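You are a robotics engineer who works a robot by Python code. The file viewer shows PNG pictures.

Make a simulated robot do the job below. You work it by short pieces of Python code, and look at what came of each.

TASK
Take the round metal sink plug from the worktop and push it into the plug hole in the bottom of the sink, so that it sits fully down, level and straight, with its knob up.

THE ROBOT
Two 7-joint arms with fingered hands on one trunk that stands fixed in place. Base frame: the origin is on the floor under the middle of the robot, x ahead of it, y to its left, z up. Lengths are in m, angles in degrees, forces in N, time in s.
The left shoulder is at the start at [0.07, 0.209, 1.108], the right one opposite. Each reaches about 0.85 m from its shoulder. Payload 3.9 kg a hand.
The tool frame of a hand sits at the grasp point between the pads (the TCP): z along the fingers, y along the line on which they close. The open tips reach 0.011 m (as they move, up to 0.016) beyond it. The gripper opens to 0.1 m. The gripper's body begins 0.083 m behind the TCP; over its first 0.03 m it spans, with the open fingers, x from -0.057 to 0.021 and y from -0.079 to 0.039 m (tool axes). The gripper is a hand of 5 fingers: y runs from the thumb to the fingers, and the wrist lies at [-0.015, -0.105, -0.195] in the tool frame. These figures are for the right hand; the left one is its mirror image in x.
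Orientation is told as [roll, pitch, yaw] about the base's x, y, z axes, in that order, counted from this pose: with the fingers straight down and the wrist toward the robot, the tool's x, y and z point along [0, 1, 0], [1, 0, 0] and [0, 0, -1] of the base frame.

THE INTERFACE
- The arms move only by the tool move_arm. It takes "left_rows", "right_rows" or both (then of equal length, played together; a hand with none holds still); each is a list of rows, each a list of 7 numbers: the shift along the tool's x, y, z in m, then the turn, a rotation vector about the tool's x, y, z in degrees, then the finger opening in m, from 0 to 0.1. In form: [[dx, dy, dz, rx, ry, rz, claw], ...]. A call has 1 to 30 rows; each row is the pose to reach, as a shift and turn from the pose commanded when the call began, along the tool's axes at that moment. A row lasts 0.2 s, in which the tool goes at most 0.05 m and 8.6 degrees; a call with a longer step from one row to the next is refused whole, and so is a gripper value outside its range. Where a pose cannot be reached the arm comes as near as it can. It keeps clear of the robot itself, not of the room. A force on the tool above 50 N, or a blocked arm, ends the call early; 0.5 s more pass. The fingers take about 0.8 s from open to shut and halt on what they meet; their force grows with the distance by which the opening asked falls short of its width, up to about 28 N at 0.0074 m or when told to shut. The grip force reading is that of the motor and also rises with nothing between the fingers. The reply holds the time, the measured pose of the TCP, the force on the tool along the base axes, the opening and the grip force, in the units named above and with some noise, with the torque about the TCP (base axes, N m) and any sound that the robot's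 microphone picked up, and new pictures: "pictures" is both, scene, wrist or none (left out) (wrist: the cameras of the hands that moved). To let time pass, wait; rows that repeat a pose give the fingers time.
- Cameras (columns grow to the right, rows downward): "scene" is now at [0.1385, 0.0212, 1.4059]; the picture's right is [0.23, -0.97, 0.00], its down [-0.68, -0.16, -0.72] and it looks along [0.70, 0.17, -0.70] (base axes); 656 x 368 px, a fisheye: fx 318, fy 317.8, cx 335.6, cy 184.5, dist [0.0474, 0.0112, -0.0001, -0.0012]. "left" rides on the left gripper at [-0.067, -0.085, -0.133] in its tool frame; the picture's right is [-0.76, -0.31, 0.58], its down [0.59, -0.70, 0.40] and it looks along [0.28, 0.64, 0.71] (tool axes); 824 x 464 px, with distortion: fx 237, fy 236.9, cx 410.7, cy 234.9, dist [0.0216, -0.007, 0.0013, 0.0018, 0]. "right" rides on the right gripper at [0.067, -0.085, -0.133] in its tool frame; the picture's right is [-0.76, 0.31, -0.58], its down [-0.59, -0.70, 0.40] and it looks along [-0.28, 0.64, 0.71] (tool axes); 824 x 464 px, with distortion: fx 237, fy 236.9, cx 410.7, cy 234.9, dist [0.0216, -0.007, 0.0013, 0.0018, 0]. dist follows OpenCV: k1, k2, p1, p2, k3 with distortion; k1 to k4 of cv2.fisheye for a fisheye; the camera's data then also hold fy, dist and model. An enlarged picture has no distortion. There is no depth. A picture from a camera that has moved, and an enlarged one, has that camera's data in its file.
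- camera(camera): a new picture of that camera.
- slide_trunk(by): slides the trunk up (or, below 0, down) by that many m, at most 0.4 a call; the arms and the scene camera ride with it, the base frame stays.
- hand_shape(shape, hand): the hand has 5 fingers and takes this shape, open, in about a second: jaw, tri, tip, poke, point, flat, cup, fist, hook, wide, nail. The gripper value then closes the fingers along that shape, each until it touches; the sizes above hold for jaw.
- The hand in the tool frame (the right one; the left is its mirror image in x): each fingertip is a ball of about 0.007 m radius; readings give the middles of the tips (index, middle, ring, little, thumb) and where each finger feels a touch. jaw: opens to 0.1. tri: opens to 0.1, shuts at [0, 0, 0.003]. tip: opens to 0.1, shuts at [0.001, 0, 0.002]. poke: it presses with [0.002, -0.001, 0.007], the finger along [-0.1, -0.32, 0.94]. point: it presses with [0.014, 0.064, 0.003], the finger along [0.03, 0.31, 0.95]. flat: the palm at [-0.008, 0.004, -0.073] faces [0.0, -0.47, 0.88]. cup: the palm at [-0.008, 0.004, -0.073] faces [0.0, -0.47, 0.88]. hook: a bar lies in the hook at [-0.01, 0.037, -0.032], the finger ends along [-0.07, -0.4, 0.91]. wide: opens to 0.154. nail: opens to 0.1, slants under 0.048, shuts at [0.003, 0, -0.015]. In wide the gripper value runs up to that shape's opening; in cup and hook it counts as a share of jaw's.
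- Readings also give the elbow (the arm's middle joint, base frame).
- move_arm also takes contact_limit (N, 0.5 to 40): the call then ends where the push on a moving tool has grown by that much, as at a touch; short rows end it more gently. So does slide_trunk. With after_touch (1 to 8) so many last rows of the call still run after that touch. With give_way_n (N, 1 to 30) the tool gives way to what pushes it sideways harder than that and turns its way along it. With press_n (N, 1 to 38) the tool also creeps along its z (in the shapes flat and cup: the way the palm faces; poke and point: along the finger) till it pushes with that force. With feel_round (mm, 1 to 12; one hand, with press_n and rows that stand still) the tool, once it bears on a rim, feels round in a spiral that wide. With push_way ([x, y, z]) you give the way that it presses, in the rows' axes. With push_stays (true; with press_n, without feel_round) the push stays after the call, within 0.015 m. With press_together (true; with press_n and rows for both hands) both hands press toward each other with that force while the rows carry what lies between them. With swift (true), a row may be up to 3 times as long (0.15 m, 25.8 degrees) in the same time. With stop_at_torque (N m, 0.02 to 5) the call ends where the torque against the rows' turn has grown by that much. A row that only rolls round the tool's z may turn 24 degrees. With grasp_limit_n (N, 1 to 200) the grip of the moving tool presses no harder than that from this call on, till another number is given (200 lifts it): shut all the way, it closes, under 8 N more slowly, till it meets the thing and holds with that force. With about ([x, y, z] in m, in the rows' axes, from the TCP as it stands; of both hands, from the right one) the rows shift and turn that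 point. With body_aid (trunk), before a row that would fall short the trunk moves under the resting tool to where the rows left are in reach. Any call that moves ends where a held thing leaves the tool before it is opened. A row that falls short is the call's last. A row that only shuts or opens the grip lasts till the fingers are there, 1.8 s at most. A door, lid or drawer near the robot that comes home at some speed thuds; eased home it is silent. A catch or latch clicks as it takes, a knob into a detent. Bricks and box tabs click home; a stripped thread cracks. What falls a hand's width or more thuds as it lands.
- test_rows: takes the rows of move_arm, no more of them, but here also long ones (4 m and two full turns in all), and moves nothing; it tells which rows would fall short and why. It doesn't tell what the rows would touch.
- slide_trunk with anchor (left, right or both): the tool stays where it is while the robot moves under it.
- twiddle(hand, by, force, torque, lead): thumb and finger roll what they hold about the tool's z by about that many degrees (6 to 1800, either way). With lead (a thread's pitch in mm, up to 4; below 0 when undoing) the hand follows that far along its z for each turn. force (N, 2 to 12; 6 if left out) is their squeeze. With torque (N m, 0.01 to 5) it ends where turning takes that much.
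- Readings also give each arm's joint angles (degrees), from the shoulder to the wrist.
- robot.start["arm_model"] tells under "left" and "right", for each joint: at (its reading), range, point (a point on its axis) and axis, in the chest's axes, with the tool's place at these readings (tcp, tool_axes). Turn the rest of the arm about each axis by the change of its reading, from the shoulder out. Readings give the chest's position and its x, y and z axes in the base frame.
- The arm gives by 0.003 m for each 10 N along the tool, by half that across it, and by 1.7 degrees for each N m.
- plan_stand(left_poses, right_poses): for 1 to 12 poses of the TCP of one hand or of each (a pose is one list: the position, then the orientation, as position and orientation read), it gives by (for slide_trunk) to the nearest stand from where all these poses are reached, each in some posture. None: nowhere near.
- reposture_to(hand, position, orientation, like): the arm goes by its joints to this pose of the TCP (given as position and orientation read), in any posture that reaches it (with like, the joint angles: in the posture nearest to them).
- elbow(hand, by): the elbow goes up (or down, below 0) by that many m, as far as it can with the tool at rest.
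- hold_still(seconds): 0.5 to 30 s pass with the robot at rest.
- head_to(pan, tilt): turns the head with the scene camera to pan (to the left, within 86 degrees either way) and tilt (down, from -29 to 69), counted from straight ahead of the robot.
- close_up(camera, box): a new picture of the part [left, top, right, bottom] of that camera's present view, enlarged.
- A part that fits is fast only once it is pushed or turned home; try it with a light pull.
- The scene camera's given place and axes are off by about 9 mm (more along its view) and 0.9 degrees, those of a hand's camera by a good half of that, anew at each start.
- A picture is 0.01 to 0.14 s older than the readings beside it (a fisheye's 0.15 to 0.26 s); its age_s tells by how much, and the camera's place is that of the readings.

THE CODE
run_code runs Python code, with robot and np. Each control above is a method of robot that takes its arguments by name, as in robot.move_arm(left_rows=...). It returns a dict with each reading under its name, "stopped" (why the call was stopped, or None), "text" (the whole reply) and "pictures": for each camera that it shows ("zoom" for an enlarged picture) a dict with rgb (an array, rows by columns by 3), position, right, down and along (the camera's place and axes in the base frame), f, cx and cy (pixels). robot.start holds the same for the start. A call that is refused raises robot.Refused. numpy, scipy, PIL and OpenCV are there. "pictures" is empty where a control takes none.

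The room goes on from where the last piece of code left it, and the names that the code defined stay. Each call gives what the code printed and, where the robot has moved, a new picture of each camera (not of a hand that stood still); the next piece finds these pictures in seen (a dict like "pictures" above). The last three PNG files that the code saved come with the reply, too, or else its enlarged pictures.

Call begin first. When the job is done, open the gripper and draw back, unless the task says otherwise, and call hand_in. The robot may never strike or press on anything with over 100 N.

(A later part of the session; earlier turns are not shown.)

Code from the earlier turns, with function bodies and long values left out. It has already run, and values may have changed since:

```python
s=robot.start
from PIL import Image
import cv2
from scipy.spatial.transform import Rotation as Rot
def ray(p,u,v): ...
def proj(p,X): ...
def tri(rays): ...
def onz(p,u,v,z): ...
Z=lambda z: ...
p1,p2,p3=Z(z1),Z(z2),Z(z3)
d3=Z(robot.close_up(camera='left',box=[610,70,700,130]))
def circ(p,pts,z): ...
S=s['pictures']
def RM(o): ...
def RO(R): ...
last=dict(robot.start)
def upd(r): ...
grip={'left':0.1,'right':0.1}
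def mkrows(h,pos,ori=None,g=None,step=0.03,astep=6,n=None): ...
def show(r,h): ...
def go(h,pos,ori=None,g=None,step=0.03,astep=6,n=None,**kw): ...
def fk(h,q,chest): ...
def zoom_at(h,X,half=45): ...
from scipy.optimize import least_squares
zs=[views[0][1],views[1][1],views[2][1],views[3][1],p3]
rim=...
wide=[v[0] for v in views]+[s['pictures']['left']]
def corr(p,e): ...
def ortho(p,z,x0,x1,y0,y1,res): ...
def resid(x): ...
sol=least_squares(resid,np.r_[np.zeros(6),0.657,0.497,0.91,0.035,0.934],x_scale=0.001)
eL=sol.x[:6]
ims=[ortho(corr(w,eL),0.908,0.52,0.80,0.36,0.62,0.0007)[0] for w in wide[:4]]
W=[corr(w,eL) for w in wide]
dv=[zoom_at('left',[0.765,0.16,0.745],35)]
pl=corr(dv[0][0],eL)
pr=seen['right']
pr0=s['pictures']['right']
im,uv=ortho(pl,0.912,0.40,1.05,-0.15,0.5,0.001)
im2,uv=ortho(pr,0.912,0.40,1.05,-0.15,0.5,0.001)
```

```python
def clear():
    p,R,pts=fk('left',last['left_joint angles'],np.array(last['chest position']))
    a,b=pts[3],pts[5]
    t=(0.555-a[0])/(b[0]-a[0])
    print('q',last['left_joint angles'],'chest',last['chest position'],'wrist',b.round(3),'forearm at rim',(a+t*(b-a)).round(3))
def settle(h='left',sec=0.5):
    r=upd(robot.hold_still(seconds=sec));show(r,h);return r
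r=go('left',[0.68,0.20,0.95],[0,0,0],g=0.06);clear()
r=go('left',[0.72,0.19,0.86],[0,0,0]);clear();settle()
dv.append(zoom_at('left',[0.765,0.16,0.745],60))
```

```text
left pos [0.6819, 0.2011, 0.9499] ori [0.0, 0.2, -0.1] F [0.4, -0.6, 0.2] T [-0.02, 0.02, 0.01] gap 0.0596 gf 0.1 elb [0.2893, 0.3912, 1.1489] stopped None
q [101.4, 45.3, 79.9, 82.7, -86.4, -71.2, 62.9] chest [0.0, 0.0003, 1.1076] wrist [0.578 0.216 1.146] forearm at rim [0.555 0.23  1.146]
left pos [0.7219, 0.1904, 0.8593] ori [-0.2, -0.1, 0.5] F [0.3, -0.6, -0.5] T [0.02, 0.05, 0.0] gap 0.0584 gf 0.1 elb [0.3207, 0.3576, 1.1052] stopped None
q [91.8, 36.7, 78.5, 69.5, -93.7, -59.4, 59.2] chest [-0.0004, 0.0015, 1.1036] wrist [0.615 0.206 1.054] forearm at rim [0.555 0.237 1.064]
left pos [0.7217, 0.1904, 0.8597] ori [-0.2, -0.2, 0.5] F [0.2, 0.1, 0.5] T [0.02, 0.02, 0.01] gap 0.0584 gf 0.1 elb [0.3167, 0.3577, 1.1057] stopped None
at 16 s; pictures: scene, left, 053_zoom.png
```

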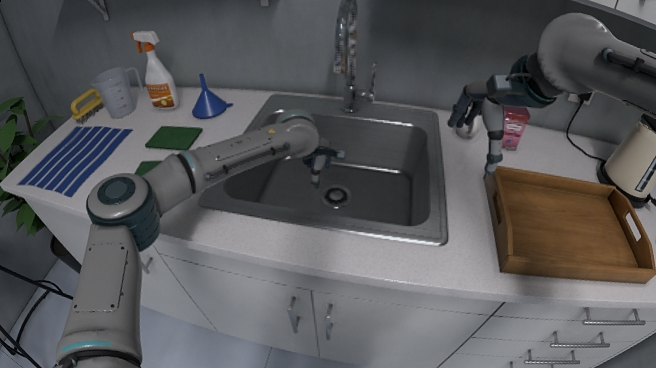

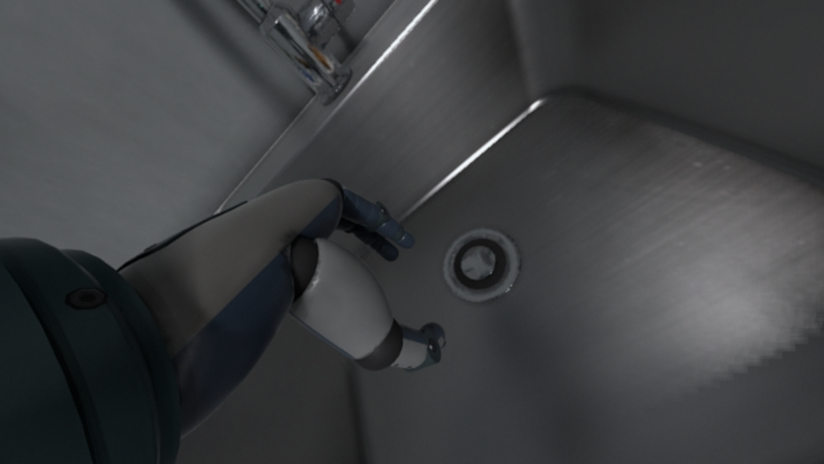

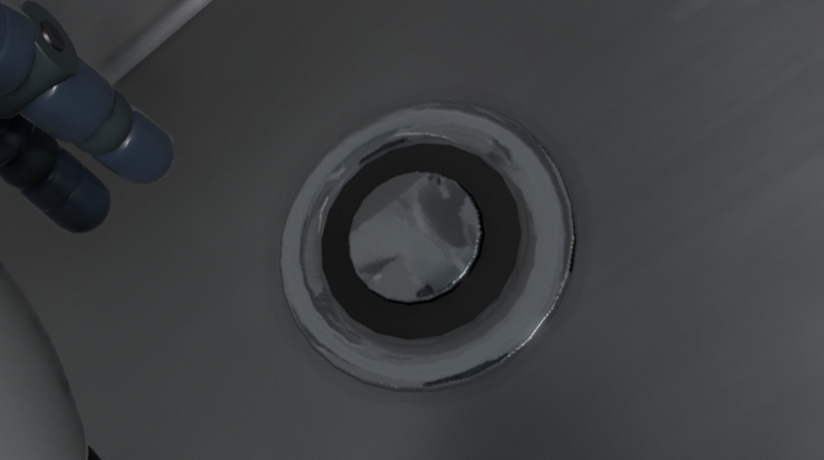

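```python
r=go('left',[0.71,0.12,0.82],[0,0,25]);clear();settle()
dv.append(zoom_at('left',[0.765,0.16,0.745],70))
r=go('left',[0.745,0.20,0.81],[0,0,-20]);clear();settle()
dv.append(zoom_at('left',[0.765,0.16,0.745],75))
r=go('left',[0.764,0.158,0.795],[0,0,0],step=0.015);clear();settle()
dv.append(zoom_at('left',[0.765,0.16,0.745],80))
```

```text
left pos [0.7061, 0.1156, 0.8207] ori [0.2, 0.0, 25.0] F [0.3, 0.2, 0.0] T [0.02, 0.0, -0.01] gap 0.0584 gf 0.0 elb [0.3502, 0.287, 1.1029] stopped None
q [91.5, 21.2, 71.3, 65.8, -98.0, -76.0, 103.5] chest [-0.0009, -0.0001, 1.1053] wrist [0.606 0.086 1.015] forearm at rim [0.555 0.125 1.032]
left pos [0.706, 0.1157, 0.8207] ori [0.2, 0.1, 24.9] F [0.2, 0.0, 0.6] T [-0.01, 0.0, 0.0] gap 0.0584 gf 0.0 elb [0.3506, 0.2878, 1.1028] stopped None
left pos [0.7469, 0.201, 0.8103] ori [-0.2, 0.1, -20.3] F [-0.2, -0.5, 0.1] T [-0.04, 0.0, -0.02] gap 0.0584 gf 0.1 elb [0.3318, 0.3301, 1.063] stopped None
q [82.2, 31.0, 86.3, 49.6, -75.4, -49.8, 10.8] chest [0.0001, 0.0004, 1.1028] wrist [0.653 0.253 1.006] forearm at rim [0.555 0.277 1.024]
left pos [0.7459, 0.2003, 0.8112] ori [-0.2, -0.1, -20.2] F [-0.1, 0.0, 0.3] T [0.0, 0.01, -0.01] gap 0.0584 gf 0.0 elb [0.3278, 0.3323, 1.0635] stopped None
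left pos [0.7653, 0.1603, 0.7928] ori [-0.2, -0.1, 0.1] F [-0.9, -1.0, -0.2] T [0.03, -0.01, 0.01] gap 0.0584 gf 0.0 elb [0.3437, 0.2818, 1.0677] stopped None
q [84.1, 20.1, 76.9, 44.2, -90.9, -49.7, 48.4] chest [0.0014, 0.0001, 1.1039] wrist [0.661 0.175 0.988] forearm at rim [0.555 0.211 1.015]
left pos [0.7654, 0.1604, 0.7932] ori [-0.1, -0.2, 0.0] F [-0.2, 0.1, 0.5] T [0.04, 0.02, -0.01] gap 0.0584 gf 0.0 elb [0.3437, 0.2818, 1.0677] stopped None
at 23 s; pictures: scene, left, 058_zoom.png, 062_zoom.png, 066_zoom.png
```

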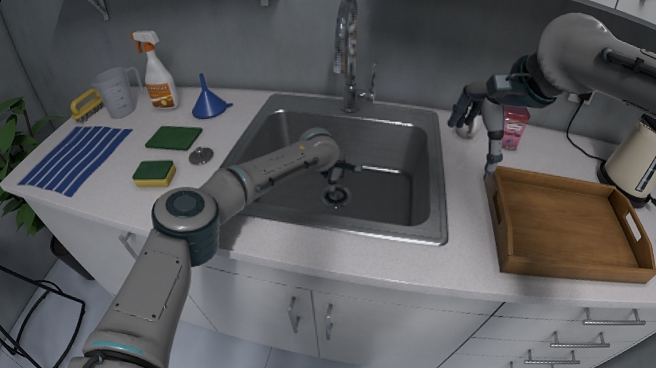

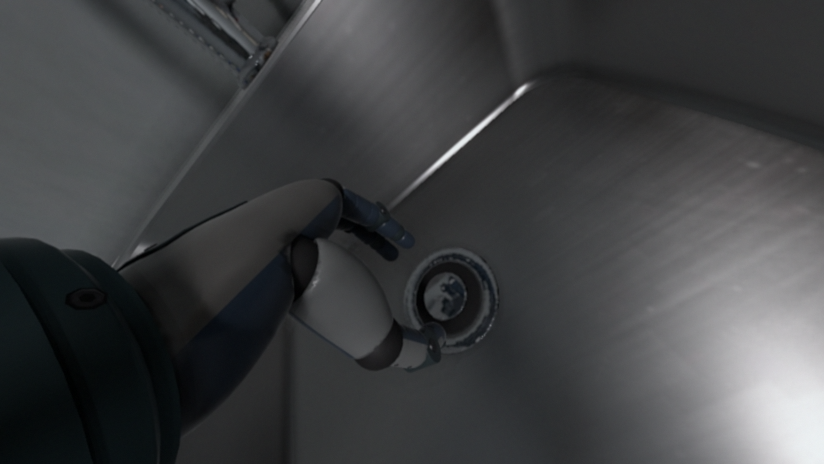

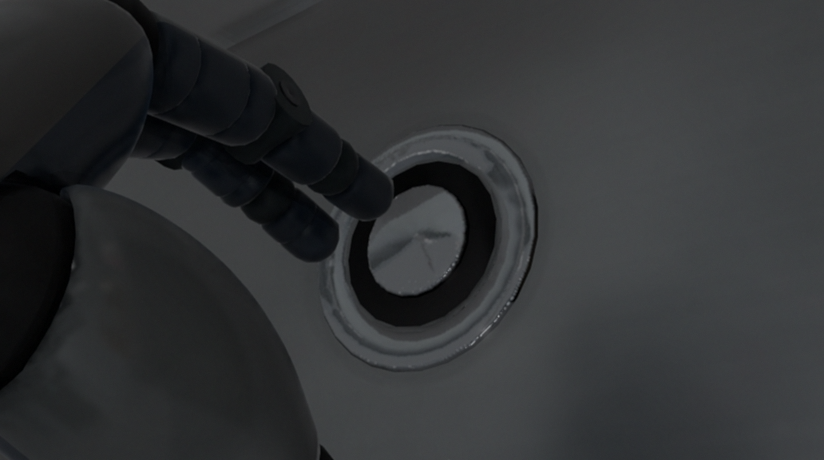

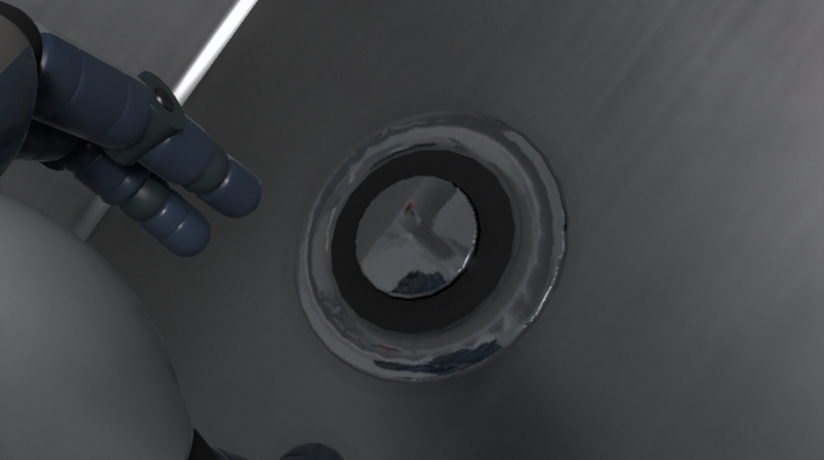

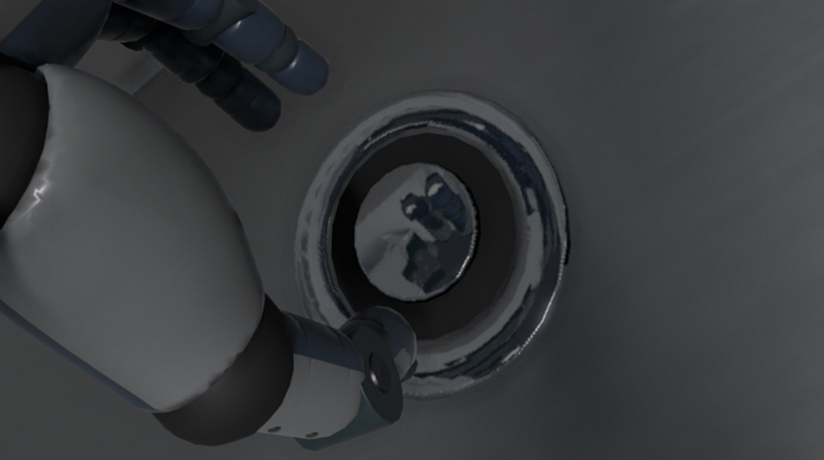

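```python
dz=[d[1] for d in dv]
outer=[[(246,275),(290,368),(400,401),(530,355),(599,240),(560,145),(455,105),(330,145)],
       [(280,260),(315,350),(415,391),(530,340),(575,240),(540,145),(445,101),(335,150)],
       [(322,305),(400,371),(480,340),(538,215),(510,150),(450,125)],
       [(296,265),(335,355),(420,382),(520,335),(566,230),(535,148),(455,111),(350,155)],
       [(294,255),(435,396),(520,352),(569,235),(530,132),(440,90),(340,140)]]
dark=[[(297,265),(325,325),(405,350),(495,315),(539,235),(510,172),(435,150),(345,178)],
      [(321,245),(345,310),(412,338),(490,300),(520,225),(495,165),(430,143),(355,175)],
      [(349,270),(410,326),(470,292),(496,220),(445,161)],
      [(332,245),(355,305),(415,332),(485,297),(515,225),(490,170),(435,150),(362,180)],
      [(332,235),(425,339),(490,302),(515,230),(490,162),(425,133),(360,165)]]
cap=[[(333,255),(400,312),(465,287),(494,235),(425,179),(360,200)],
     [(349,240),(412,303),(465,277),(482,230),(420,171),(370,193)],
     [(368,255),(410,296),(450,272),(466,220),(428,184)],
     [(356,240),(410,298),(460,275),(478,228),(425,176),(378,195)],
     [(355,232),(415,301),(460,277),(478,228),(420,163),(372,187)]]
def resid2(x):
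    out=list(resid(x[:11]));e=x[:6];c=x[11:13]
    for k,PT in enumerate((outer,dark,cap)):
        zz,rr=x[13+2*k],x[14+2*k]
        for i,(z,pts) in enumerate(zip(dz,PT)):
            q=corr(z,e);q['position']=q['position']+x[19+3*i:22+3*i]
            for u,v in pts: out.append((np.linalg.norm(onz(q,u,v,zz)[:2]-c)-rr)/0.0005)
    out+=list(x[19:]/0.0005)
    return np.array(out)
sol2=least_squares(resid2,np.r_[sol.x,0.765,0.158,0.742,0.043,0.742,0.03,0.745,0.02,np.zeros(15)],x_scale=0.001)
print(sol2.x.round(4),np.sqrt(np.mean(sol2.fun**2)))
print(np.sqrt(np.diag(np.linalg.inv(sol2.jac.T@sol2.jac))).round(4)[:19])
eL=sol2.x[:6]
for z,pts in zip(dz,dark): print(circ(corr(z,eL),pts,sol2.x[15])[:2])
```

```text
[-5.000e-04 -7.000e-04 -1.800e-03  4.300e-03  2.400e-03 -2.200e-03
  6.585e-01  4.958e-01  9.145e-01  3.420e-02  9.370e-01  7.663e-01
  1.601e-01  7.415e-01  4.510e-02  7.424e-01  3.070e-02  7.440e-01
  2.060e-02  1.000e-04 -1.000e-04  1.000e-04 -1.000e-04 -5.000e-04
 -3.000e-04  1.400e-03 -0.000e+00  3.000e-04 -3.000e-04  5.000e-04
  2.000e-04 -1.200e-03  2.000e-04 -2.000e-04] 1.108829043512573
[0.001  0.0008 0.0013 0.0015 0.0016 0.0019 0.0003 0.0003 0.0017 0.0001
 0.0018 0.0006 0.0005 0.0018 0.0002 0.0018 0.0001 0.0018 0.0001]
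(array([0.7661, 0.1601]), np.float64(0.0617))
(array([0.7669, 0.1604]), np.float64(0.0615))
(array([0.7646, 0.1598]), np.float64(0.0611))
(array([0.7666, 0.1592]), np.float64(0.061))
(array([0.7676, 0.1598]), np.float64(0.0612))
at 23 s; pictures: none, as the robot has not moved
```

```python
drain=np.array([0.7667,0.160,0.742])
r=go('left',[0.72,0.18,0.88],[0,0,0])
r=go('left',[0.66,0.22,1.0],[0,0,0])
r=go('left',[0.6585,0.496,0.99],[0,0,15],g=0.022);r=settle()
print(r['left_fingertips'])
r=go('left',[0.6585,0.496,0.965],[0,0,15],g=0.045,step=0.01);r=settle()
print(r['left_fingertips'])
pz=zoom_at('left',[0.6585,0.496,0.93],65)
zr=zoom_at('right',[0.6585,0.496,0.93],35)
```

```text
left pos [0.7196, 0.1799, 0.881] ori [0.3, 0.2, 0.1] F [0.1, 0.6, -0.2] T [0.0, 0.0, 0.03] gap 0.0584 gf 0.0 elb [0.3232, 0.354, 1.1253] stopped None
left pos [0.6599, 0.2215, 0.9992] ori [-0.3, -0.2, 0.1] F [0.0, -0.5, 0.5] T [0.03, -0.01, 0.03] gap 0.0584 gf 0.1 elb [0.2642, 0.4121, 1.1646] stopped None
left pos [0.6589, 0.4931, 0.9911] ori [0.0, 0.4, 14.9] F [0.1, 0.9, -0.4] T [0.0, 0.0, -0.02] gap 0.0227 gf 0.0 elb [0.2217, 0.4523, 1.1447] stopped None
left pos [0.6586, 0.4933, 0.9915] ori [0.1, 0.3, 14.9] F [0.0, -0.4, -0.9] T [0.02, 0.01, 0.01] gap 0.0227 gf 0.0 elb [0.2217, 0.4523, 1.1447] stopped None
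[[-0.0087, 0.0183, 0.0037], [0.0084, 0.0177, 0.0038], [0.0241, -0.0176, -0.0406], [0.0333, -0.0158, -0.0492], [-0.0007, -0.0187, 0.0021]]
left pos [0.6614, 0.4979, 0.9632] ori [0.1, -0.2, 14.8] F [0.4, 0.2, 1.3] T [-0.01, 0.01, 0.02] gap 0.0433 gf 0.0 elb [0.2171, 0.4544, 1.1322] stopped None
left pos [0.6612, 0.4979, 0.9631] ori [0.1, -0.2, 14.8] F [0.7, 1.2, -0.2] T [0.01, -0.03, 0.0] gap 0.0434 gf 0.1 elb [0.2171, 0.4544, 1.1322] stopped None
[[-0.0086, 0.0296, 0.0041], [0.0079, 0.0301, 0.0031], [0.0241, -0.0176, -0.0406], [0.0333, -0.0158, -0.0492], [-0.0002, -0.0303, 0.0031]]
at 30 s; pictures: scene, left, 075_zoom.png, 077_zoom.png
```

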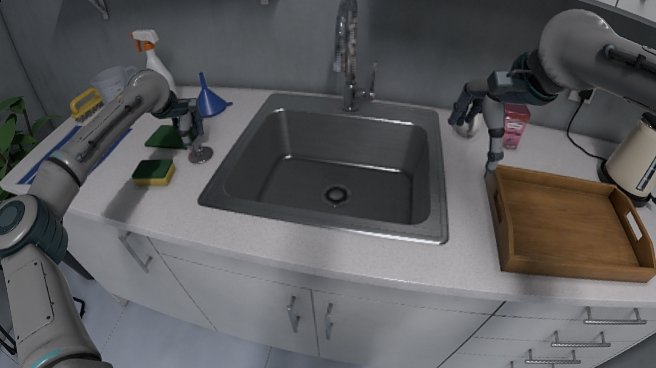

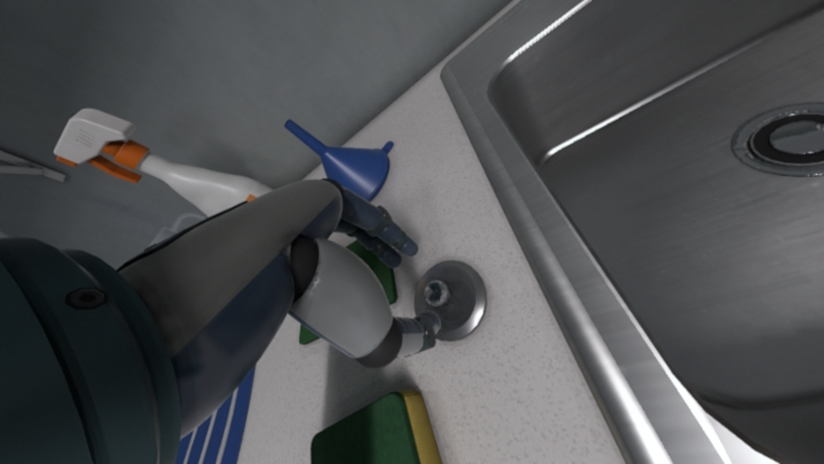

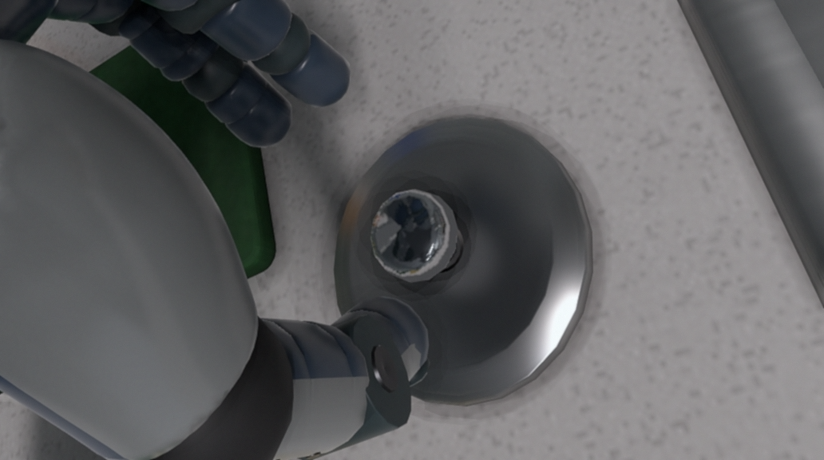

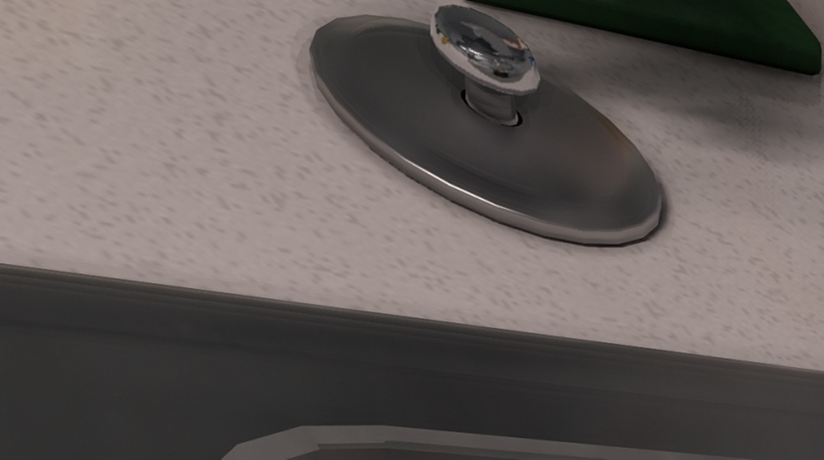

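```python
q=corr(pz[1],eL)
print(circ(q,[(336,265),(360,170),(410,130),(480,114),(560,165),(593,255),(555,355),(460,404)],0.9145))
print(circ(q,[(371,235),(410,190),(456,235),(418,282)],0.932))
R=RM(q['ori']);print(proj(q,[q['tcp']+R@np.array(t) for t in last['left_fingertips']]).round(0))
r=go('left',[0.6585,0.496,0.948],[0,0,15],step=0.005,contact_limit=4);r=settle()
```

```text
(array([0.6589, 0.4953]), np.float64(0.0688), array([-0.0011,  0.0013, -0.0001, -0.    , -0.001 ,  0.0005,  0.0003,
        0.    ]))
(array([0.6583, 0.4958]), np.float64(0.0217), array([ 0.0002, -0.0003,  0.0003, -0.0003]))
[[323.  66.]
 [266. 104.]
 [104. 290.]
 [ 23. 299.]
 [386. 329.]]
left pos [0.6584, 0.4962, 0.9493] ori [0.0, -0.1, 15.4] F [0.1, 0.4, -0.2] T [-0.01, -0.02, 0.01] gap 0.0434 gf 0.0 elb [0.214, 0.4588, 1.1287] stopped None
left pos [0.6584, 0.4963, 0.9497] ori [0.0, -0.2, 15.4] F [0.7, 0.3, 0.0] T [0.01, -0.02, 0.01] gap 0.0434 gf 0.0 elb [0.214, 0.4588, 1.1287] stopped None
at 32 s; pictures: scene, left
```

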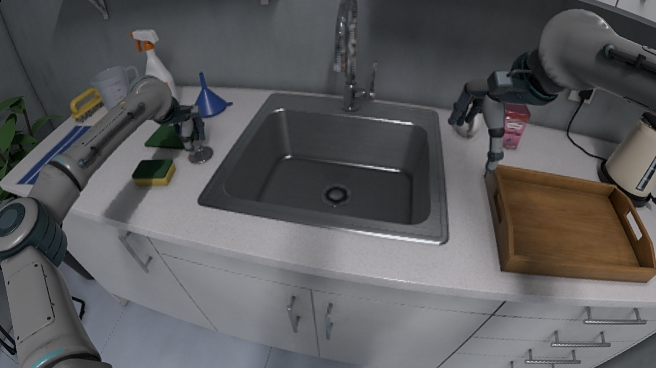

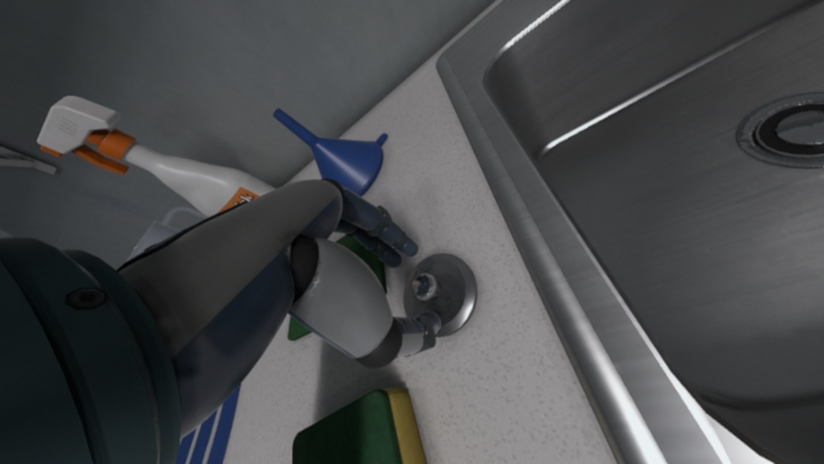

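```python
r=go('left',[0.6583,0.4957,0.9345],[0,0,15],g=0.036,step=0.003,contact_limit=3);r=settle()
print(r['text'])
pz=zoom_at('left',[0.6585,0.496,0.93],65)
zr=zoom_at('right',[0.6585,0.496,0.92],35)
zs_=zoom_at('scene',[0.6585,0.496,0.93],28)
```

```text
left pos [0.6556, 0.4926, 0.9336] ori [0.1, 0.4, 14.9] F [-0.1, -0.1, 0.4] T [0.02, -0.02, 0.02] gap 0.0353 gf 0.0 elb [0.2134, 0.4587, 1.1271] stopped None
left pos [0.6556, 0.4927, 0.9336] ori [0.1, 0.4, 14.9] F [-0.5, 0.6, 0.5] T [-0.03, -0.02, -0.02] gap 0.0353 gf 0.2 elb [0.2134, 0.4587, 1.1271] stopped None
t: 33.8
left_position: [0.6556, 0.4927, 0.9336]
left_orientation: [0.1, 0.4, 14.9]
left_wrist_force: [-0.5, 0.6, 0.5]
left_mean force: [-0.06, -0.31, -0.04]
left_torque: [-0.03, -0.02, -0.02]
left_finger_gap: 0.0353
left_finger_force: 0.2
left_shape: tri
left_fingertips: [[-0.0072, 0.0243, 0.0044], [0.0088, 0.0248, 0.0039], [0.0241, -0.0176, -0.0406], [0.0333, -0.0158, -0.0492], [0.0003, -0.0251, 0.0026]]
left_joint angles: [103.4, 65.2, 75.4, 66.9, -78.0, -64.4, 36.9]
left_elbow: [0.2134, 0.4587, 1.1271]
right_position: [0.5594, -0.0992, 1.1306]
right_orientation: [0.0, -0.1, 24.4]
right_wrist_force: [0.0, 0.1, 1.3]
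right_mean force: [-0.12, 0.65, 0.37]
right_torque: [0.02, 0.01, 0.03]
right_finger_gap: 0.1
right_finger_force: 0.0
right_shape: jaw
right_fingertips: [[0.0061, 0.0547, -0.0002], [-0.0108, 0.057, 0.0039], [-0.0284, 0.0567, -0.0004], [-0.0434, 0.0527, -0.0214], [-0.0004, -0.0584, 0.0029]]
right_joint angles: [161.9, 26.5, 32.4, 96.6, -24.3, -53.3, 24.7]
right_elbow: [0.1743, -0.3212, 1.3431]
trunk travel left (down, up): [-0.746, 0.094]
chest position: [-0.0004, 0.0004, 1.1004]
chest axes: [[1.0, 0.0, 0.0], [0.0, 1.0, 0.0], [0.0, 0.0, 1.0]]
head pan, tilt: [13.5, 44.3]
at 34 s; pictures: scene, left, 085_zoom.png, 087_zoom.png, 089_zoom.png
```

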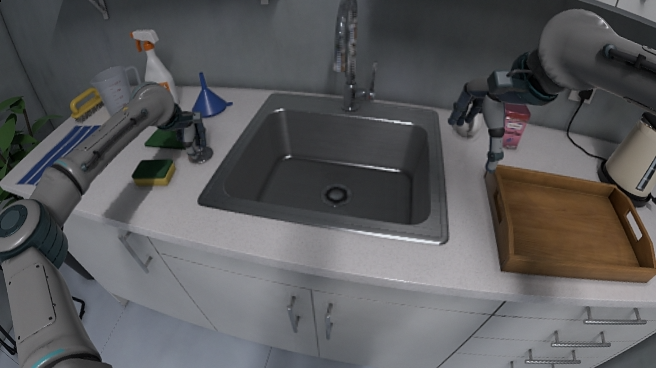

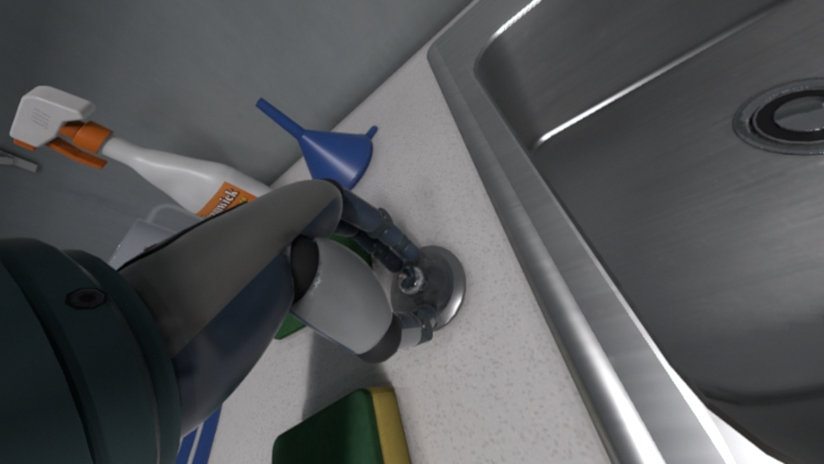

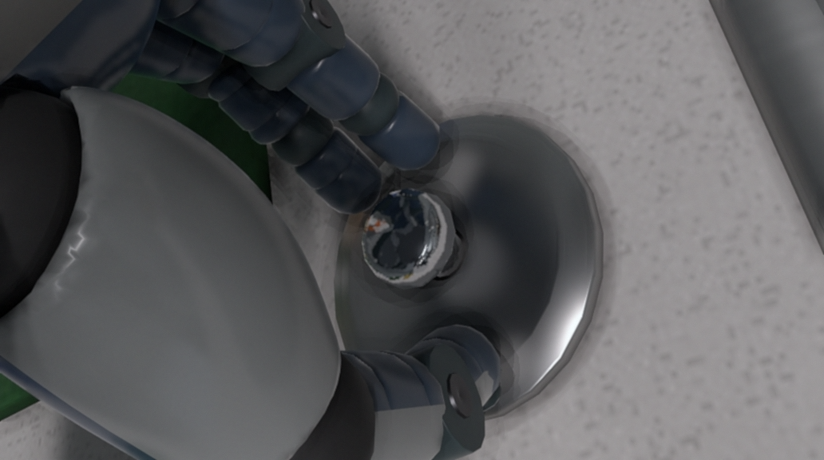

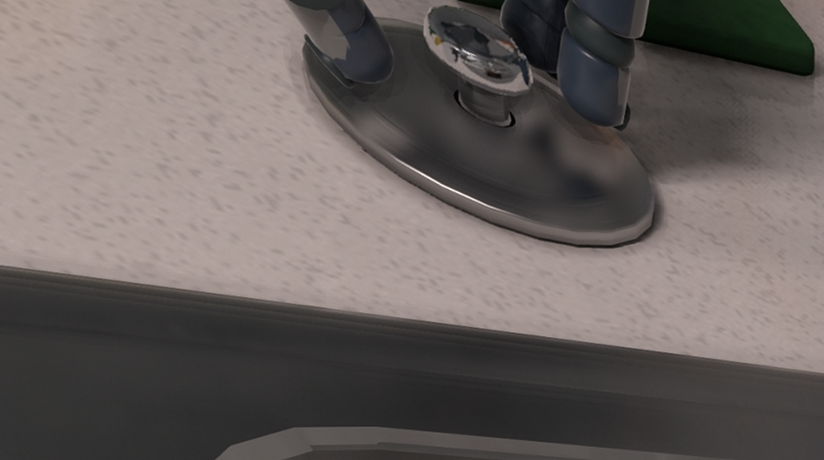

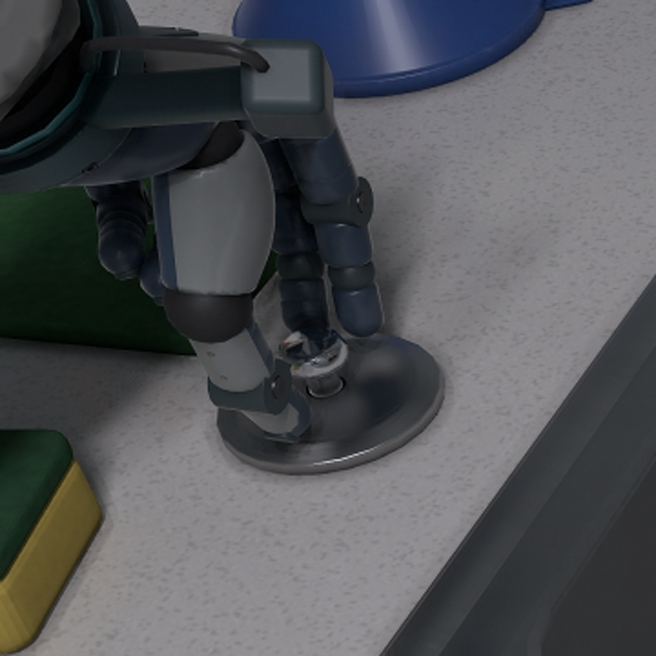

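```python
def fine(h,pos,ori,tol=0.0009,it=4,gain=0.8,**kw):
    for i in range(it):
        p=np.array(last[h+'_position']);e=np.array(pos)-p
        if np.abs(e).max()<tol: break
        rows=mkrows(h,p+gain*e,None,None,step=0.002)
        rows+= [rows[-1]]*2
        r=upd(robot.move_arm(**{h+'_rows':rows},**kw));show(r,h)
        if r['stopped']: break
fine('left',[0.658,0.4955,0.9345],[0,0,15],contact_limit=3)
pz=zoom_at('left',[0.6585,0.496,0.93],50)
zr=zoom_at('right',[0.6585,0.496,0.92],35)
```

```text
left pos [0.6593, 0.4964, 0.9362] ori [0.1, 0.4, 14.9] F [-0.6, -0.3, 0.4] T [0.06, 0.01, 0.01] gap 0.0353 gf 0.1 elb [0.2163, 0.4571, 1.1255] stopped None
left pos [0.6579, 0.4955, 0.9338] ori [0.1, 0.4, 14.9] F [-0.6, 0.0, -0.3] T [-0.01, 0.01, 0.01] gap 0.0353 gf 0.0 elb [0.2155, 0.4596, 1.1265] stopped None
at 36 s; pictures: scene, 094_zoom.png, 096_zoom.png
```

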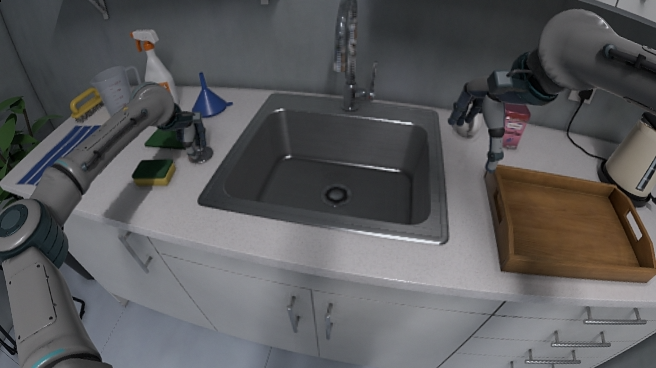

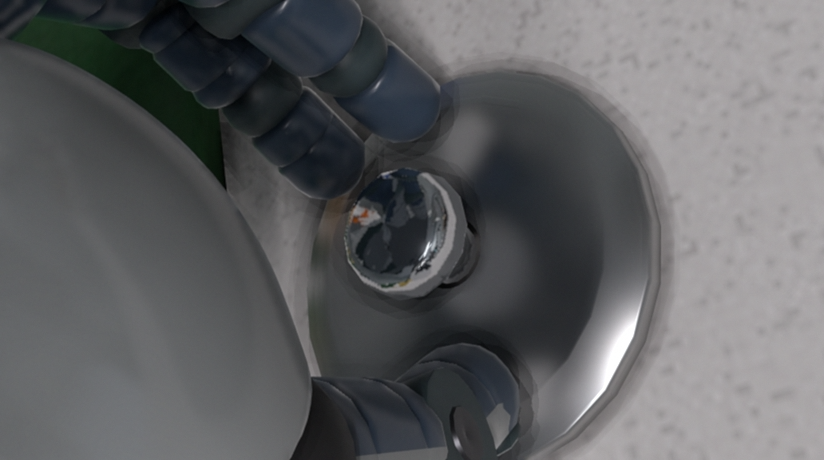

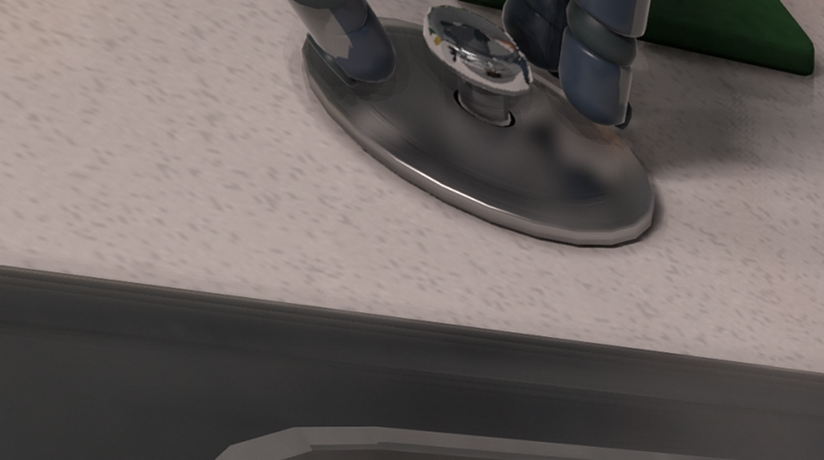

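```python
grip['left']=0.0
r=upd(robot.move_arm(left_rows=[[0,0,0,0,0,0,0.0]]*3,grasp_limit_n=10));print(r['text'])
pz=zoom_at('left',[0.6585,0.496,0.93],50)
zr=zoom_at('right',[0.6585,0.496,0.925],35)
```

```text
t: 37.6
left_position: [0.658, 0.4955, 0.9337]
left_orientation: [0.1, 0.4, 14.9]
left_wrist_force: [0.0, -0.1, -0.1]
left_mean force: [0.1, -0.14, 0.07]
left_torque: [0.01, 0.01, -0.02]
left_finger_gap: 0.0152
left_finger_force: 7.3
left_shape: tri
left_fingertips: [[-0.0087, 0.0143, 0.004], [0.0081, 0.0132, 0.0028], [0.023, -0.0197, -0.0513], [0.0316, -0.0181, -0.0596], [0.0001, -0.0152, 0.0011]]
left_touch: [[-0.0065, 0.0101, 0.0041], [0.0051, 0.0082, 0.0033], -, -, [0.0004, -0.0091, 0.0022]]
left_joint angles: [103.4, 64.9, 75.2, 66.3, -77.8, -64.1, 36.5]
left_elbow: [0.2155, 0.4596, 1.1265]
right_position: [0.5595, -0.0992, 1.1306]
right_orientation: [0.0, -0.1, 24.4]
right_wrist_force: [-0.1, 0.3, 0.6]
right_mean force: [0.0, 0.18, 0.09]
right_torque: [-0.01, 0.0, -0.01]
right_finger_gap: 0.1
right_finger_force: 0.2
right_shape: jaw
right_fingertips: [[0.0061, 0.0547, -0.0002], [-0.0108, 0.057, 0.0039], [-0.0284, 0.0567, -0.0004], [-0.0434, 0.0527, -0.0214], [-0.0004, -0.0584, 0.0029]]
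right_joint angles: [161.9, 26.5, 32.4, 96.6, -24.3, -53.3, 24.7]
right_elbow: [0.1743, -0.3212, 1.3431]
left joints allow a turn about the tool's z of: [50.0, -80.0]
trunk travel left (down, up): [-0.746, 0.094]
chest position: [-0.0004, 0.0004, 1.1004]
chest axes: [[1.0, 0.0, 0.0], [0.0, 1.0, 0.0], [0.0, 0.0, 1.0]]
head pan, tilt: [13.5, 44.3]
at 38 s; pictures: scene, left, 100_zoom.png, 102_zoom.png
```

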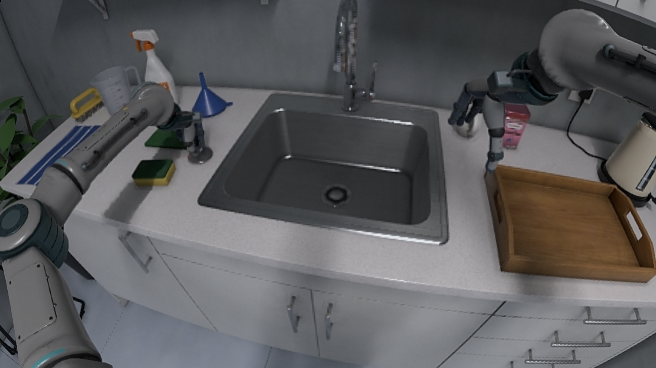

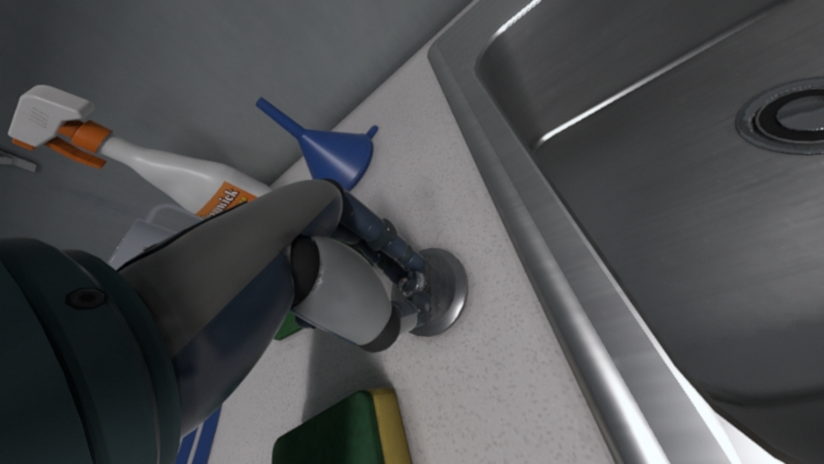

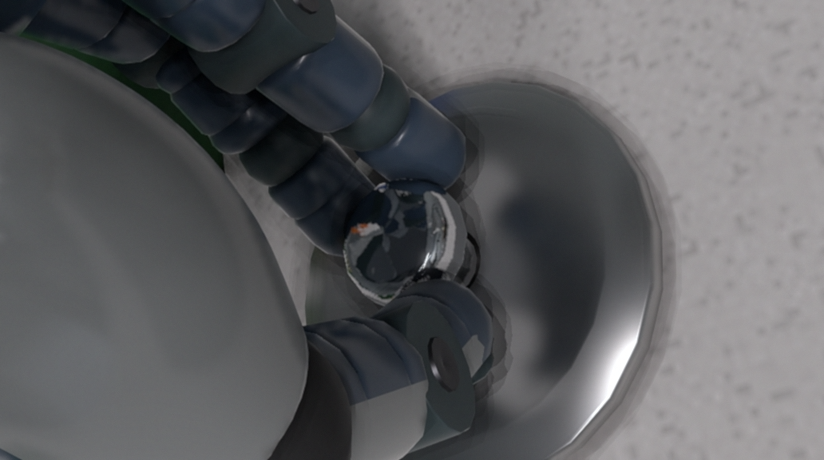

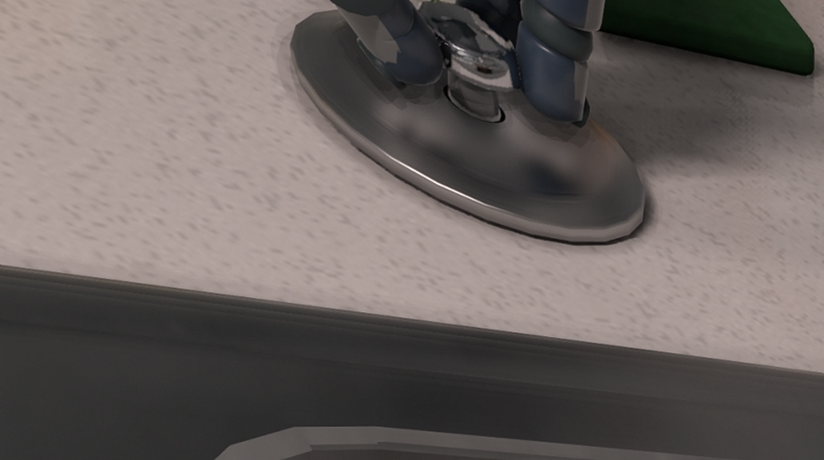

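```python
pz_before=pz
r=go('left',[0.658,0.4955,0.965],None,step=0.004);r=settle(sec=1.0);print(r['left_mean force'],r.get('left_touch'),r['left_fingertips'])
T=np.array(last['left_position'])
pz=zoom_at('left',T-[0,0,0.01],60)
zr=zoom_at('right',T-[0,0,0.02],35)
zs_=zoom_at('scene',T-[0,0,0.01],28)
```

```text
left pos [0.6564, 0.4948, 0.965] ori [0.1, 0.4, 14.9] F [-0.6, 0.2, 0.2] T [-0.01, -0.02, 0.03] gap 0.0152 gf 6.8 elb [0.2183, 0.4551, 1.1337] stopped None
left pos [0.6566, 0.4946, 0.9647] ori [0.1, 0.4, 14.9] F [1.2, -0.2, -0.6] T [0.0, 0.01, 0.01] gap 0.0152 gf 7.2 elb [0.2198, 0.458, 1.1339] stopped None
[0.05, 0.15, -0.46] [[-0.0063, 0.0092, 0.0033], [0.0061, 0.0085, 0.0032], None, None, [0.0, -0.0089, 0.0013]] [[-0.0087, 0.0143, 0.004], [0.0081, 0.0132, 0.0028], [0.0227, -0.0197, -0.0537], [0.0304, -0.0161, -0.0622], [0.0001, -0.0152, 0.0011]]
at 41 s; pictures: scene, left, 107_zoom.png, 109_zoom.png, 111_zoom.png
```

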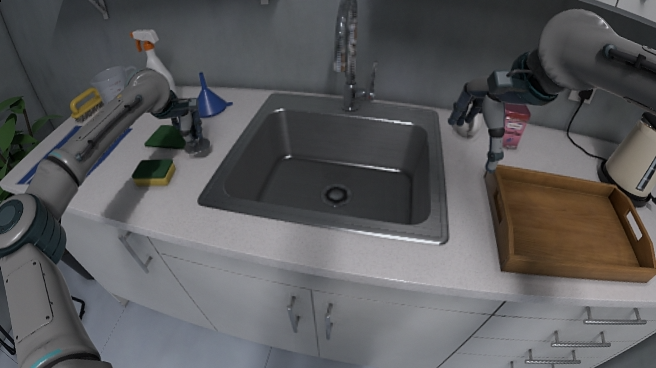

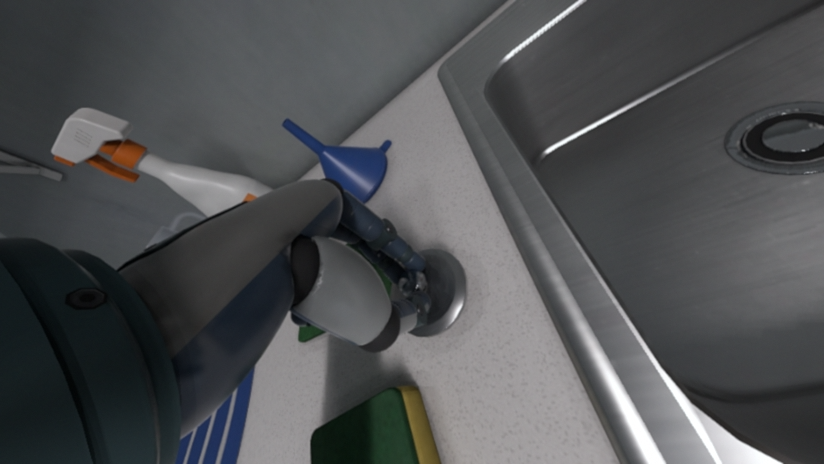

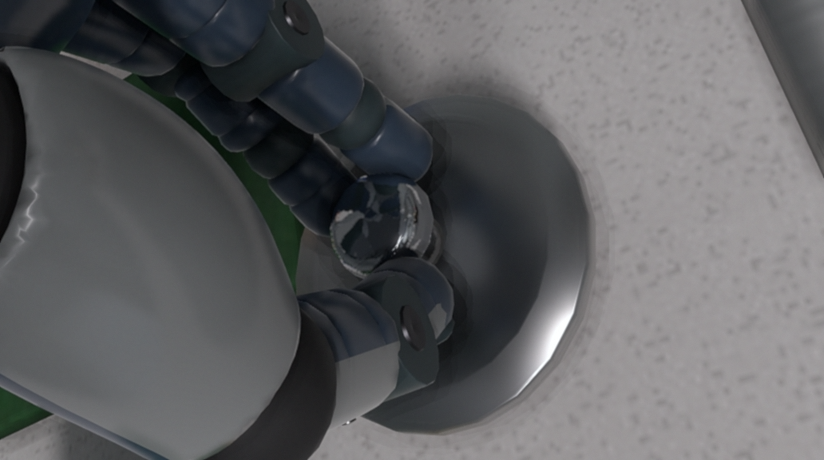

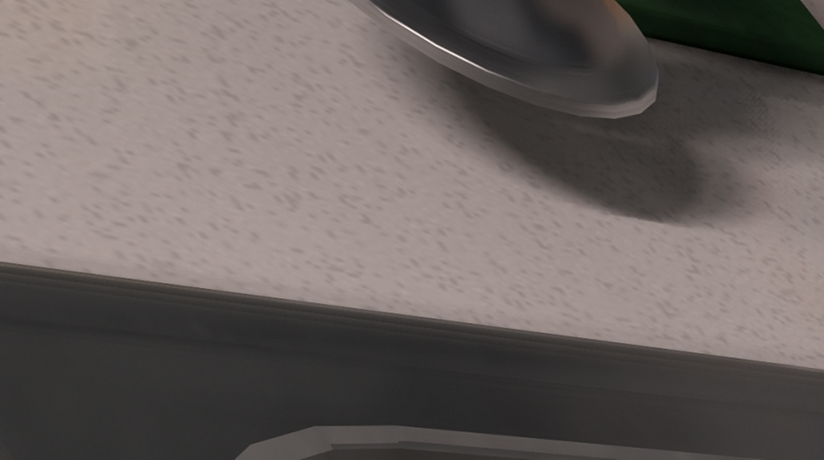

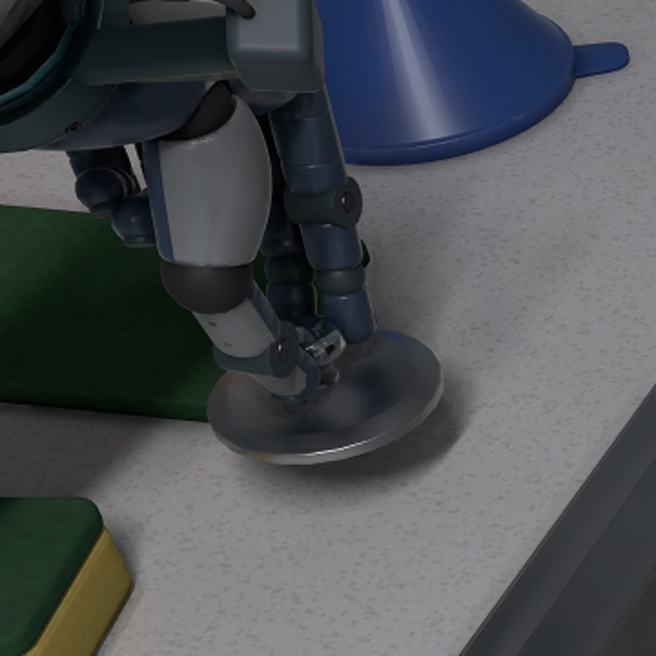

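```python
rows=mkrows('right',[0.53,0.0,1.07],[0,-30,70])
print(robot.test_rows(right_rows=rows)['text'])
r=go('left',[0.65,0.49,1.03],[0,0,15],step=0.015)
r=go('left',[0.62,0.33,1.12],[0,0,0],step=0.015)
r=go('right',[0.53,0.0,1.07],[0,-30,70]);r=settle()
T=np.array(last['left_position'])
zr=zoom_at('right',T-[0,0,0.015],35)
pz=zoom_at('left',T-[0,0,0.015],55)
print(r.get('left_touch'))
```

```text
every row is in reach
right fingertips at the last pose, as now bent (base frame): [[0.54, 0.046, 1.097], [0.557, 0.043, 1.095], [0.573, 0.036, 1.098], [0.582, 0.018, 1.114], [0.513, -0.047, 1.038]]
left pos [0.6513, 0.4905, 1.0299] ori [0.1, -0.2, 14.9] F [0.5, 0.4, -1.4] T [0.01, 0.02, 0.02] gap 0.0152 gf 7.3 elb [0.2158, 0.4561, 1.1496] stopped None
left pos [0.6217, 0.3323, 1.1211] ori [-0.2, -0.2, -0.1] F [0.0, -0.3, -0.7] T [0.02, 0.0, -0.01] gap 0.0136 gf 7.0 elb [0.2192, 0.4424, 1.185] stopped None
right pos [0.529, -0.001, 1.0687] ori [-0.4, -29.8, 70.2] F [0.2, 0.5, -0.3] T [-0.03, 0.03, 0.05] gap 0.1 gf 0.1 elb [0.24, -0.4255, 1.1958] stopped None
left pos [0.6217, 0.3324, 1.1209] ori [-0.2, -0.2, -0.1] F [-0.6, -0.1, -0.5] T [0.01, 0.04, 0.03] gap 0.0134 gf 6.7 elb [0.2192, 0.4424, 1.185] stopped None
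[[-0.0048, 0.0091, 0.0041], [0.0055, 0.0077, 0.0041], None, None, [0.001, -0.0101, 0.0028]]
at 48 s; pictures: scene, right, left, 119_zoom.png, 121_zoom.png
```

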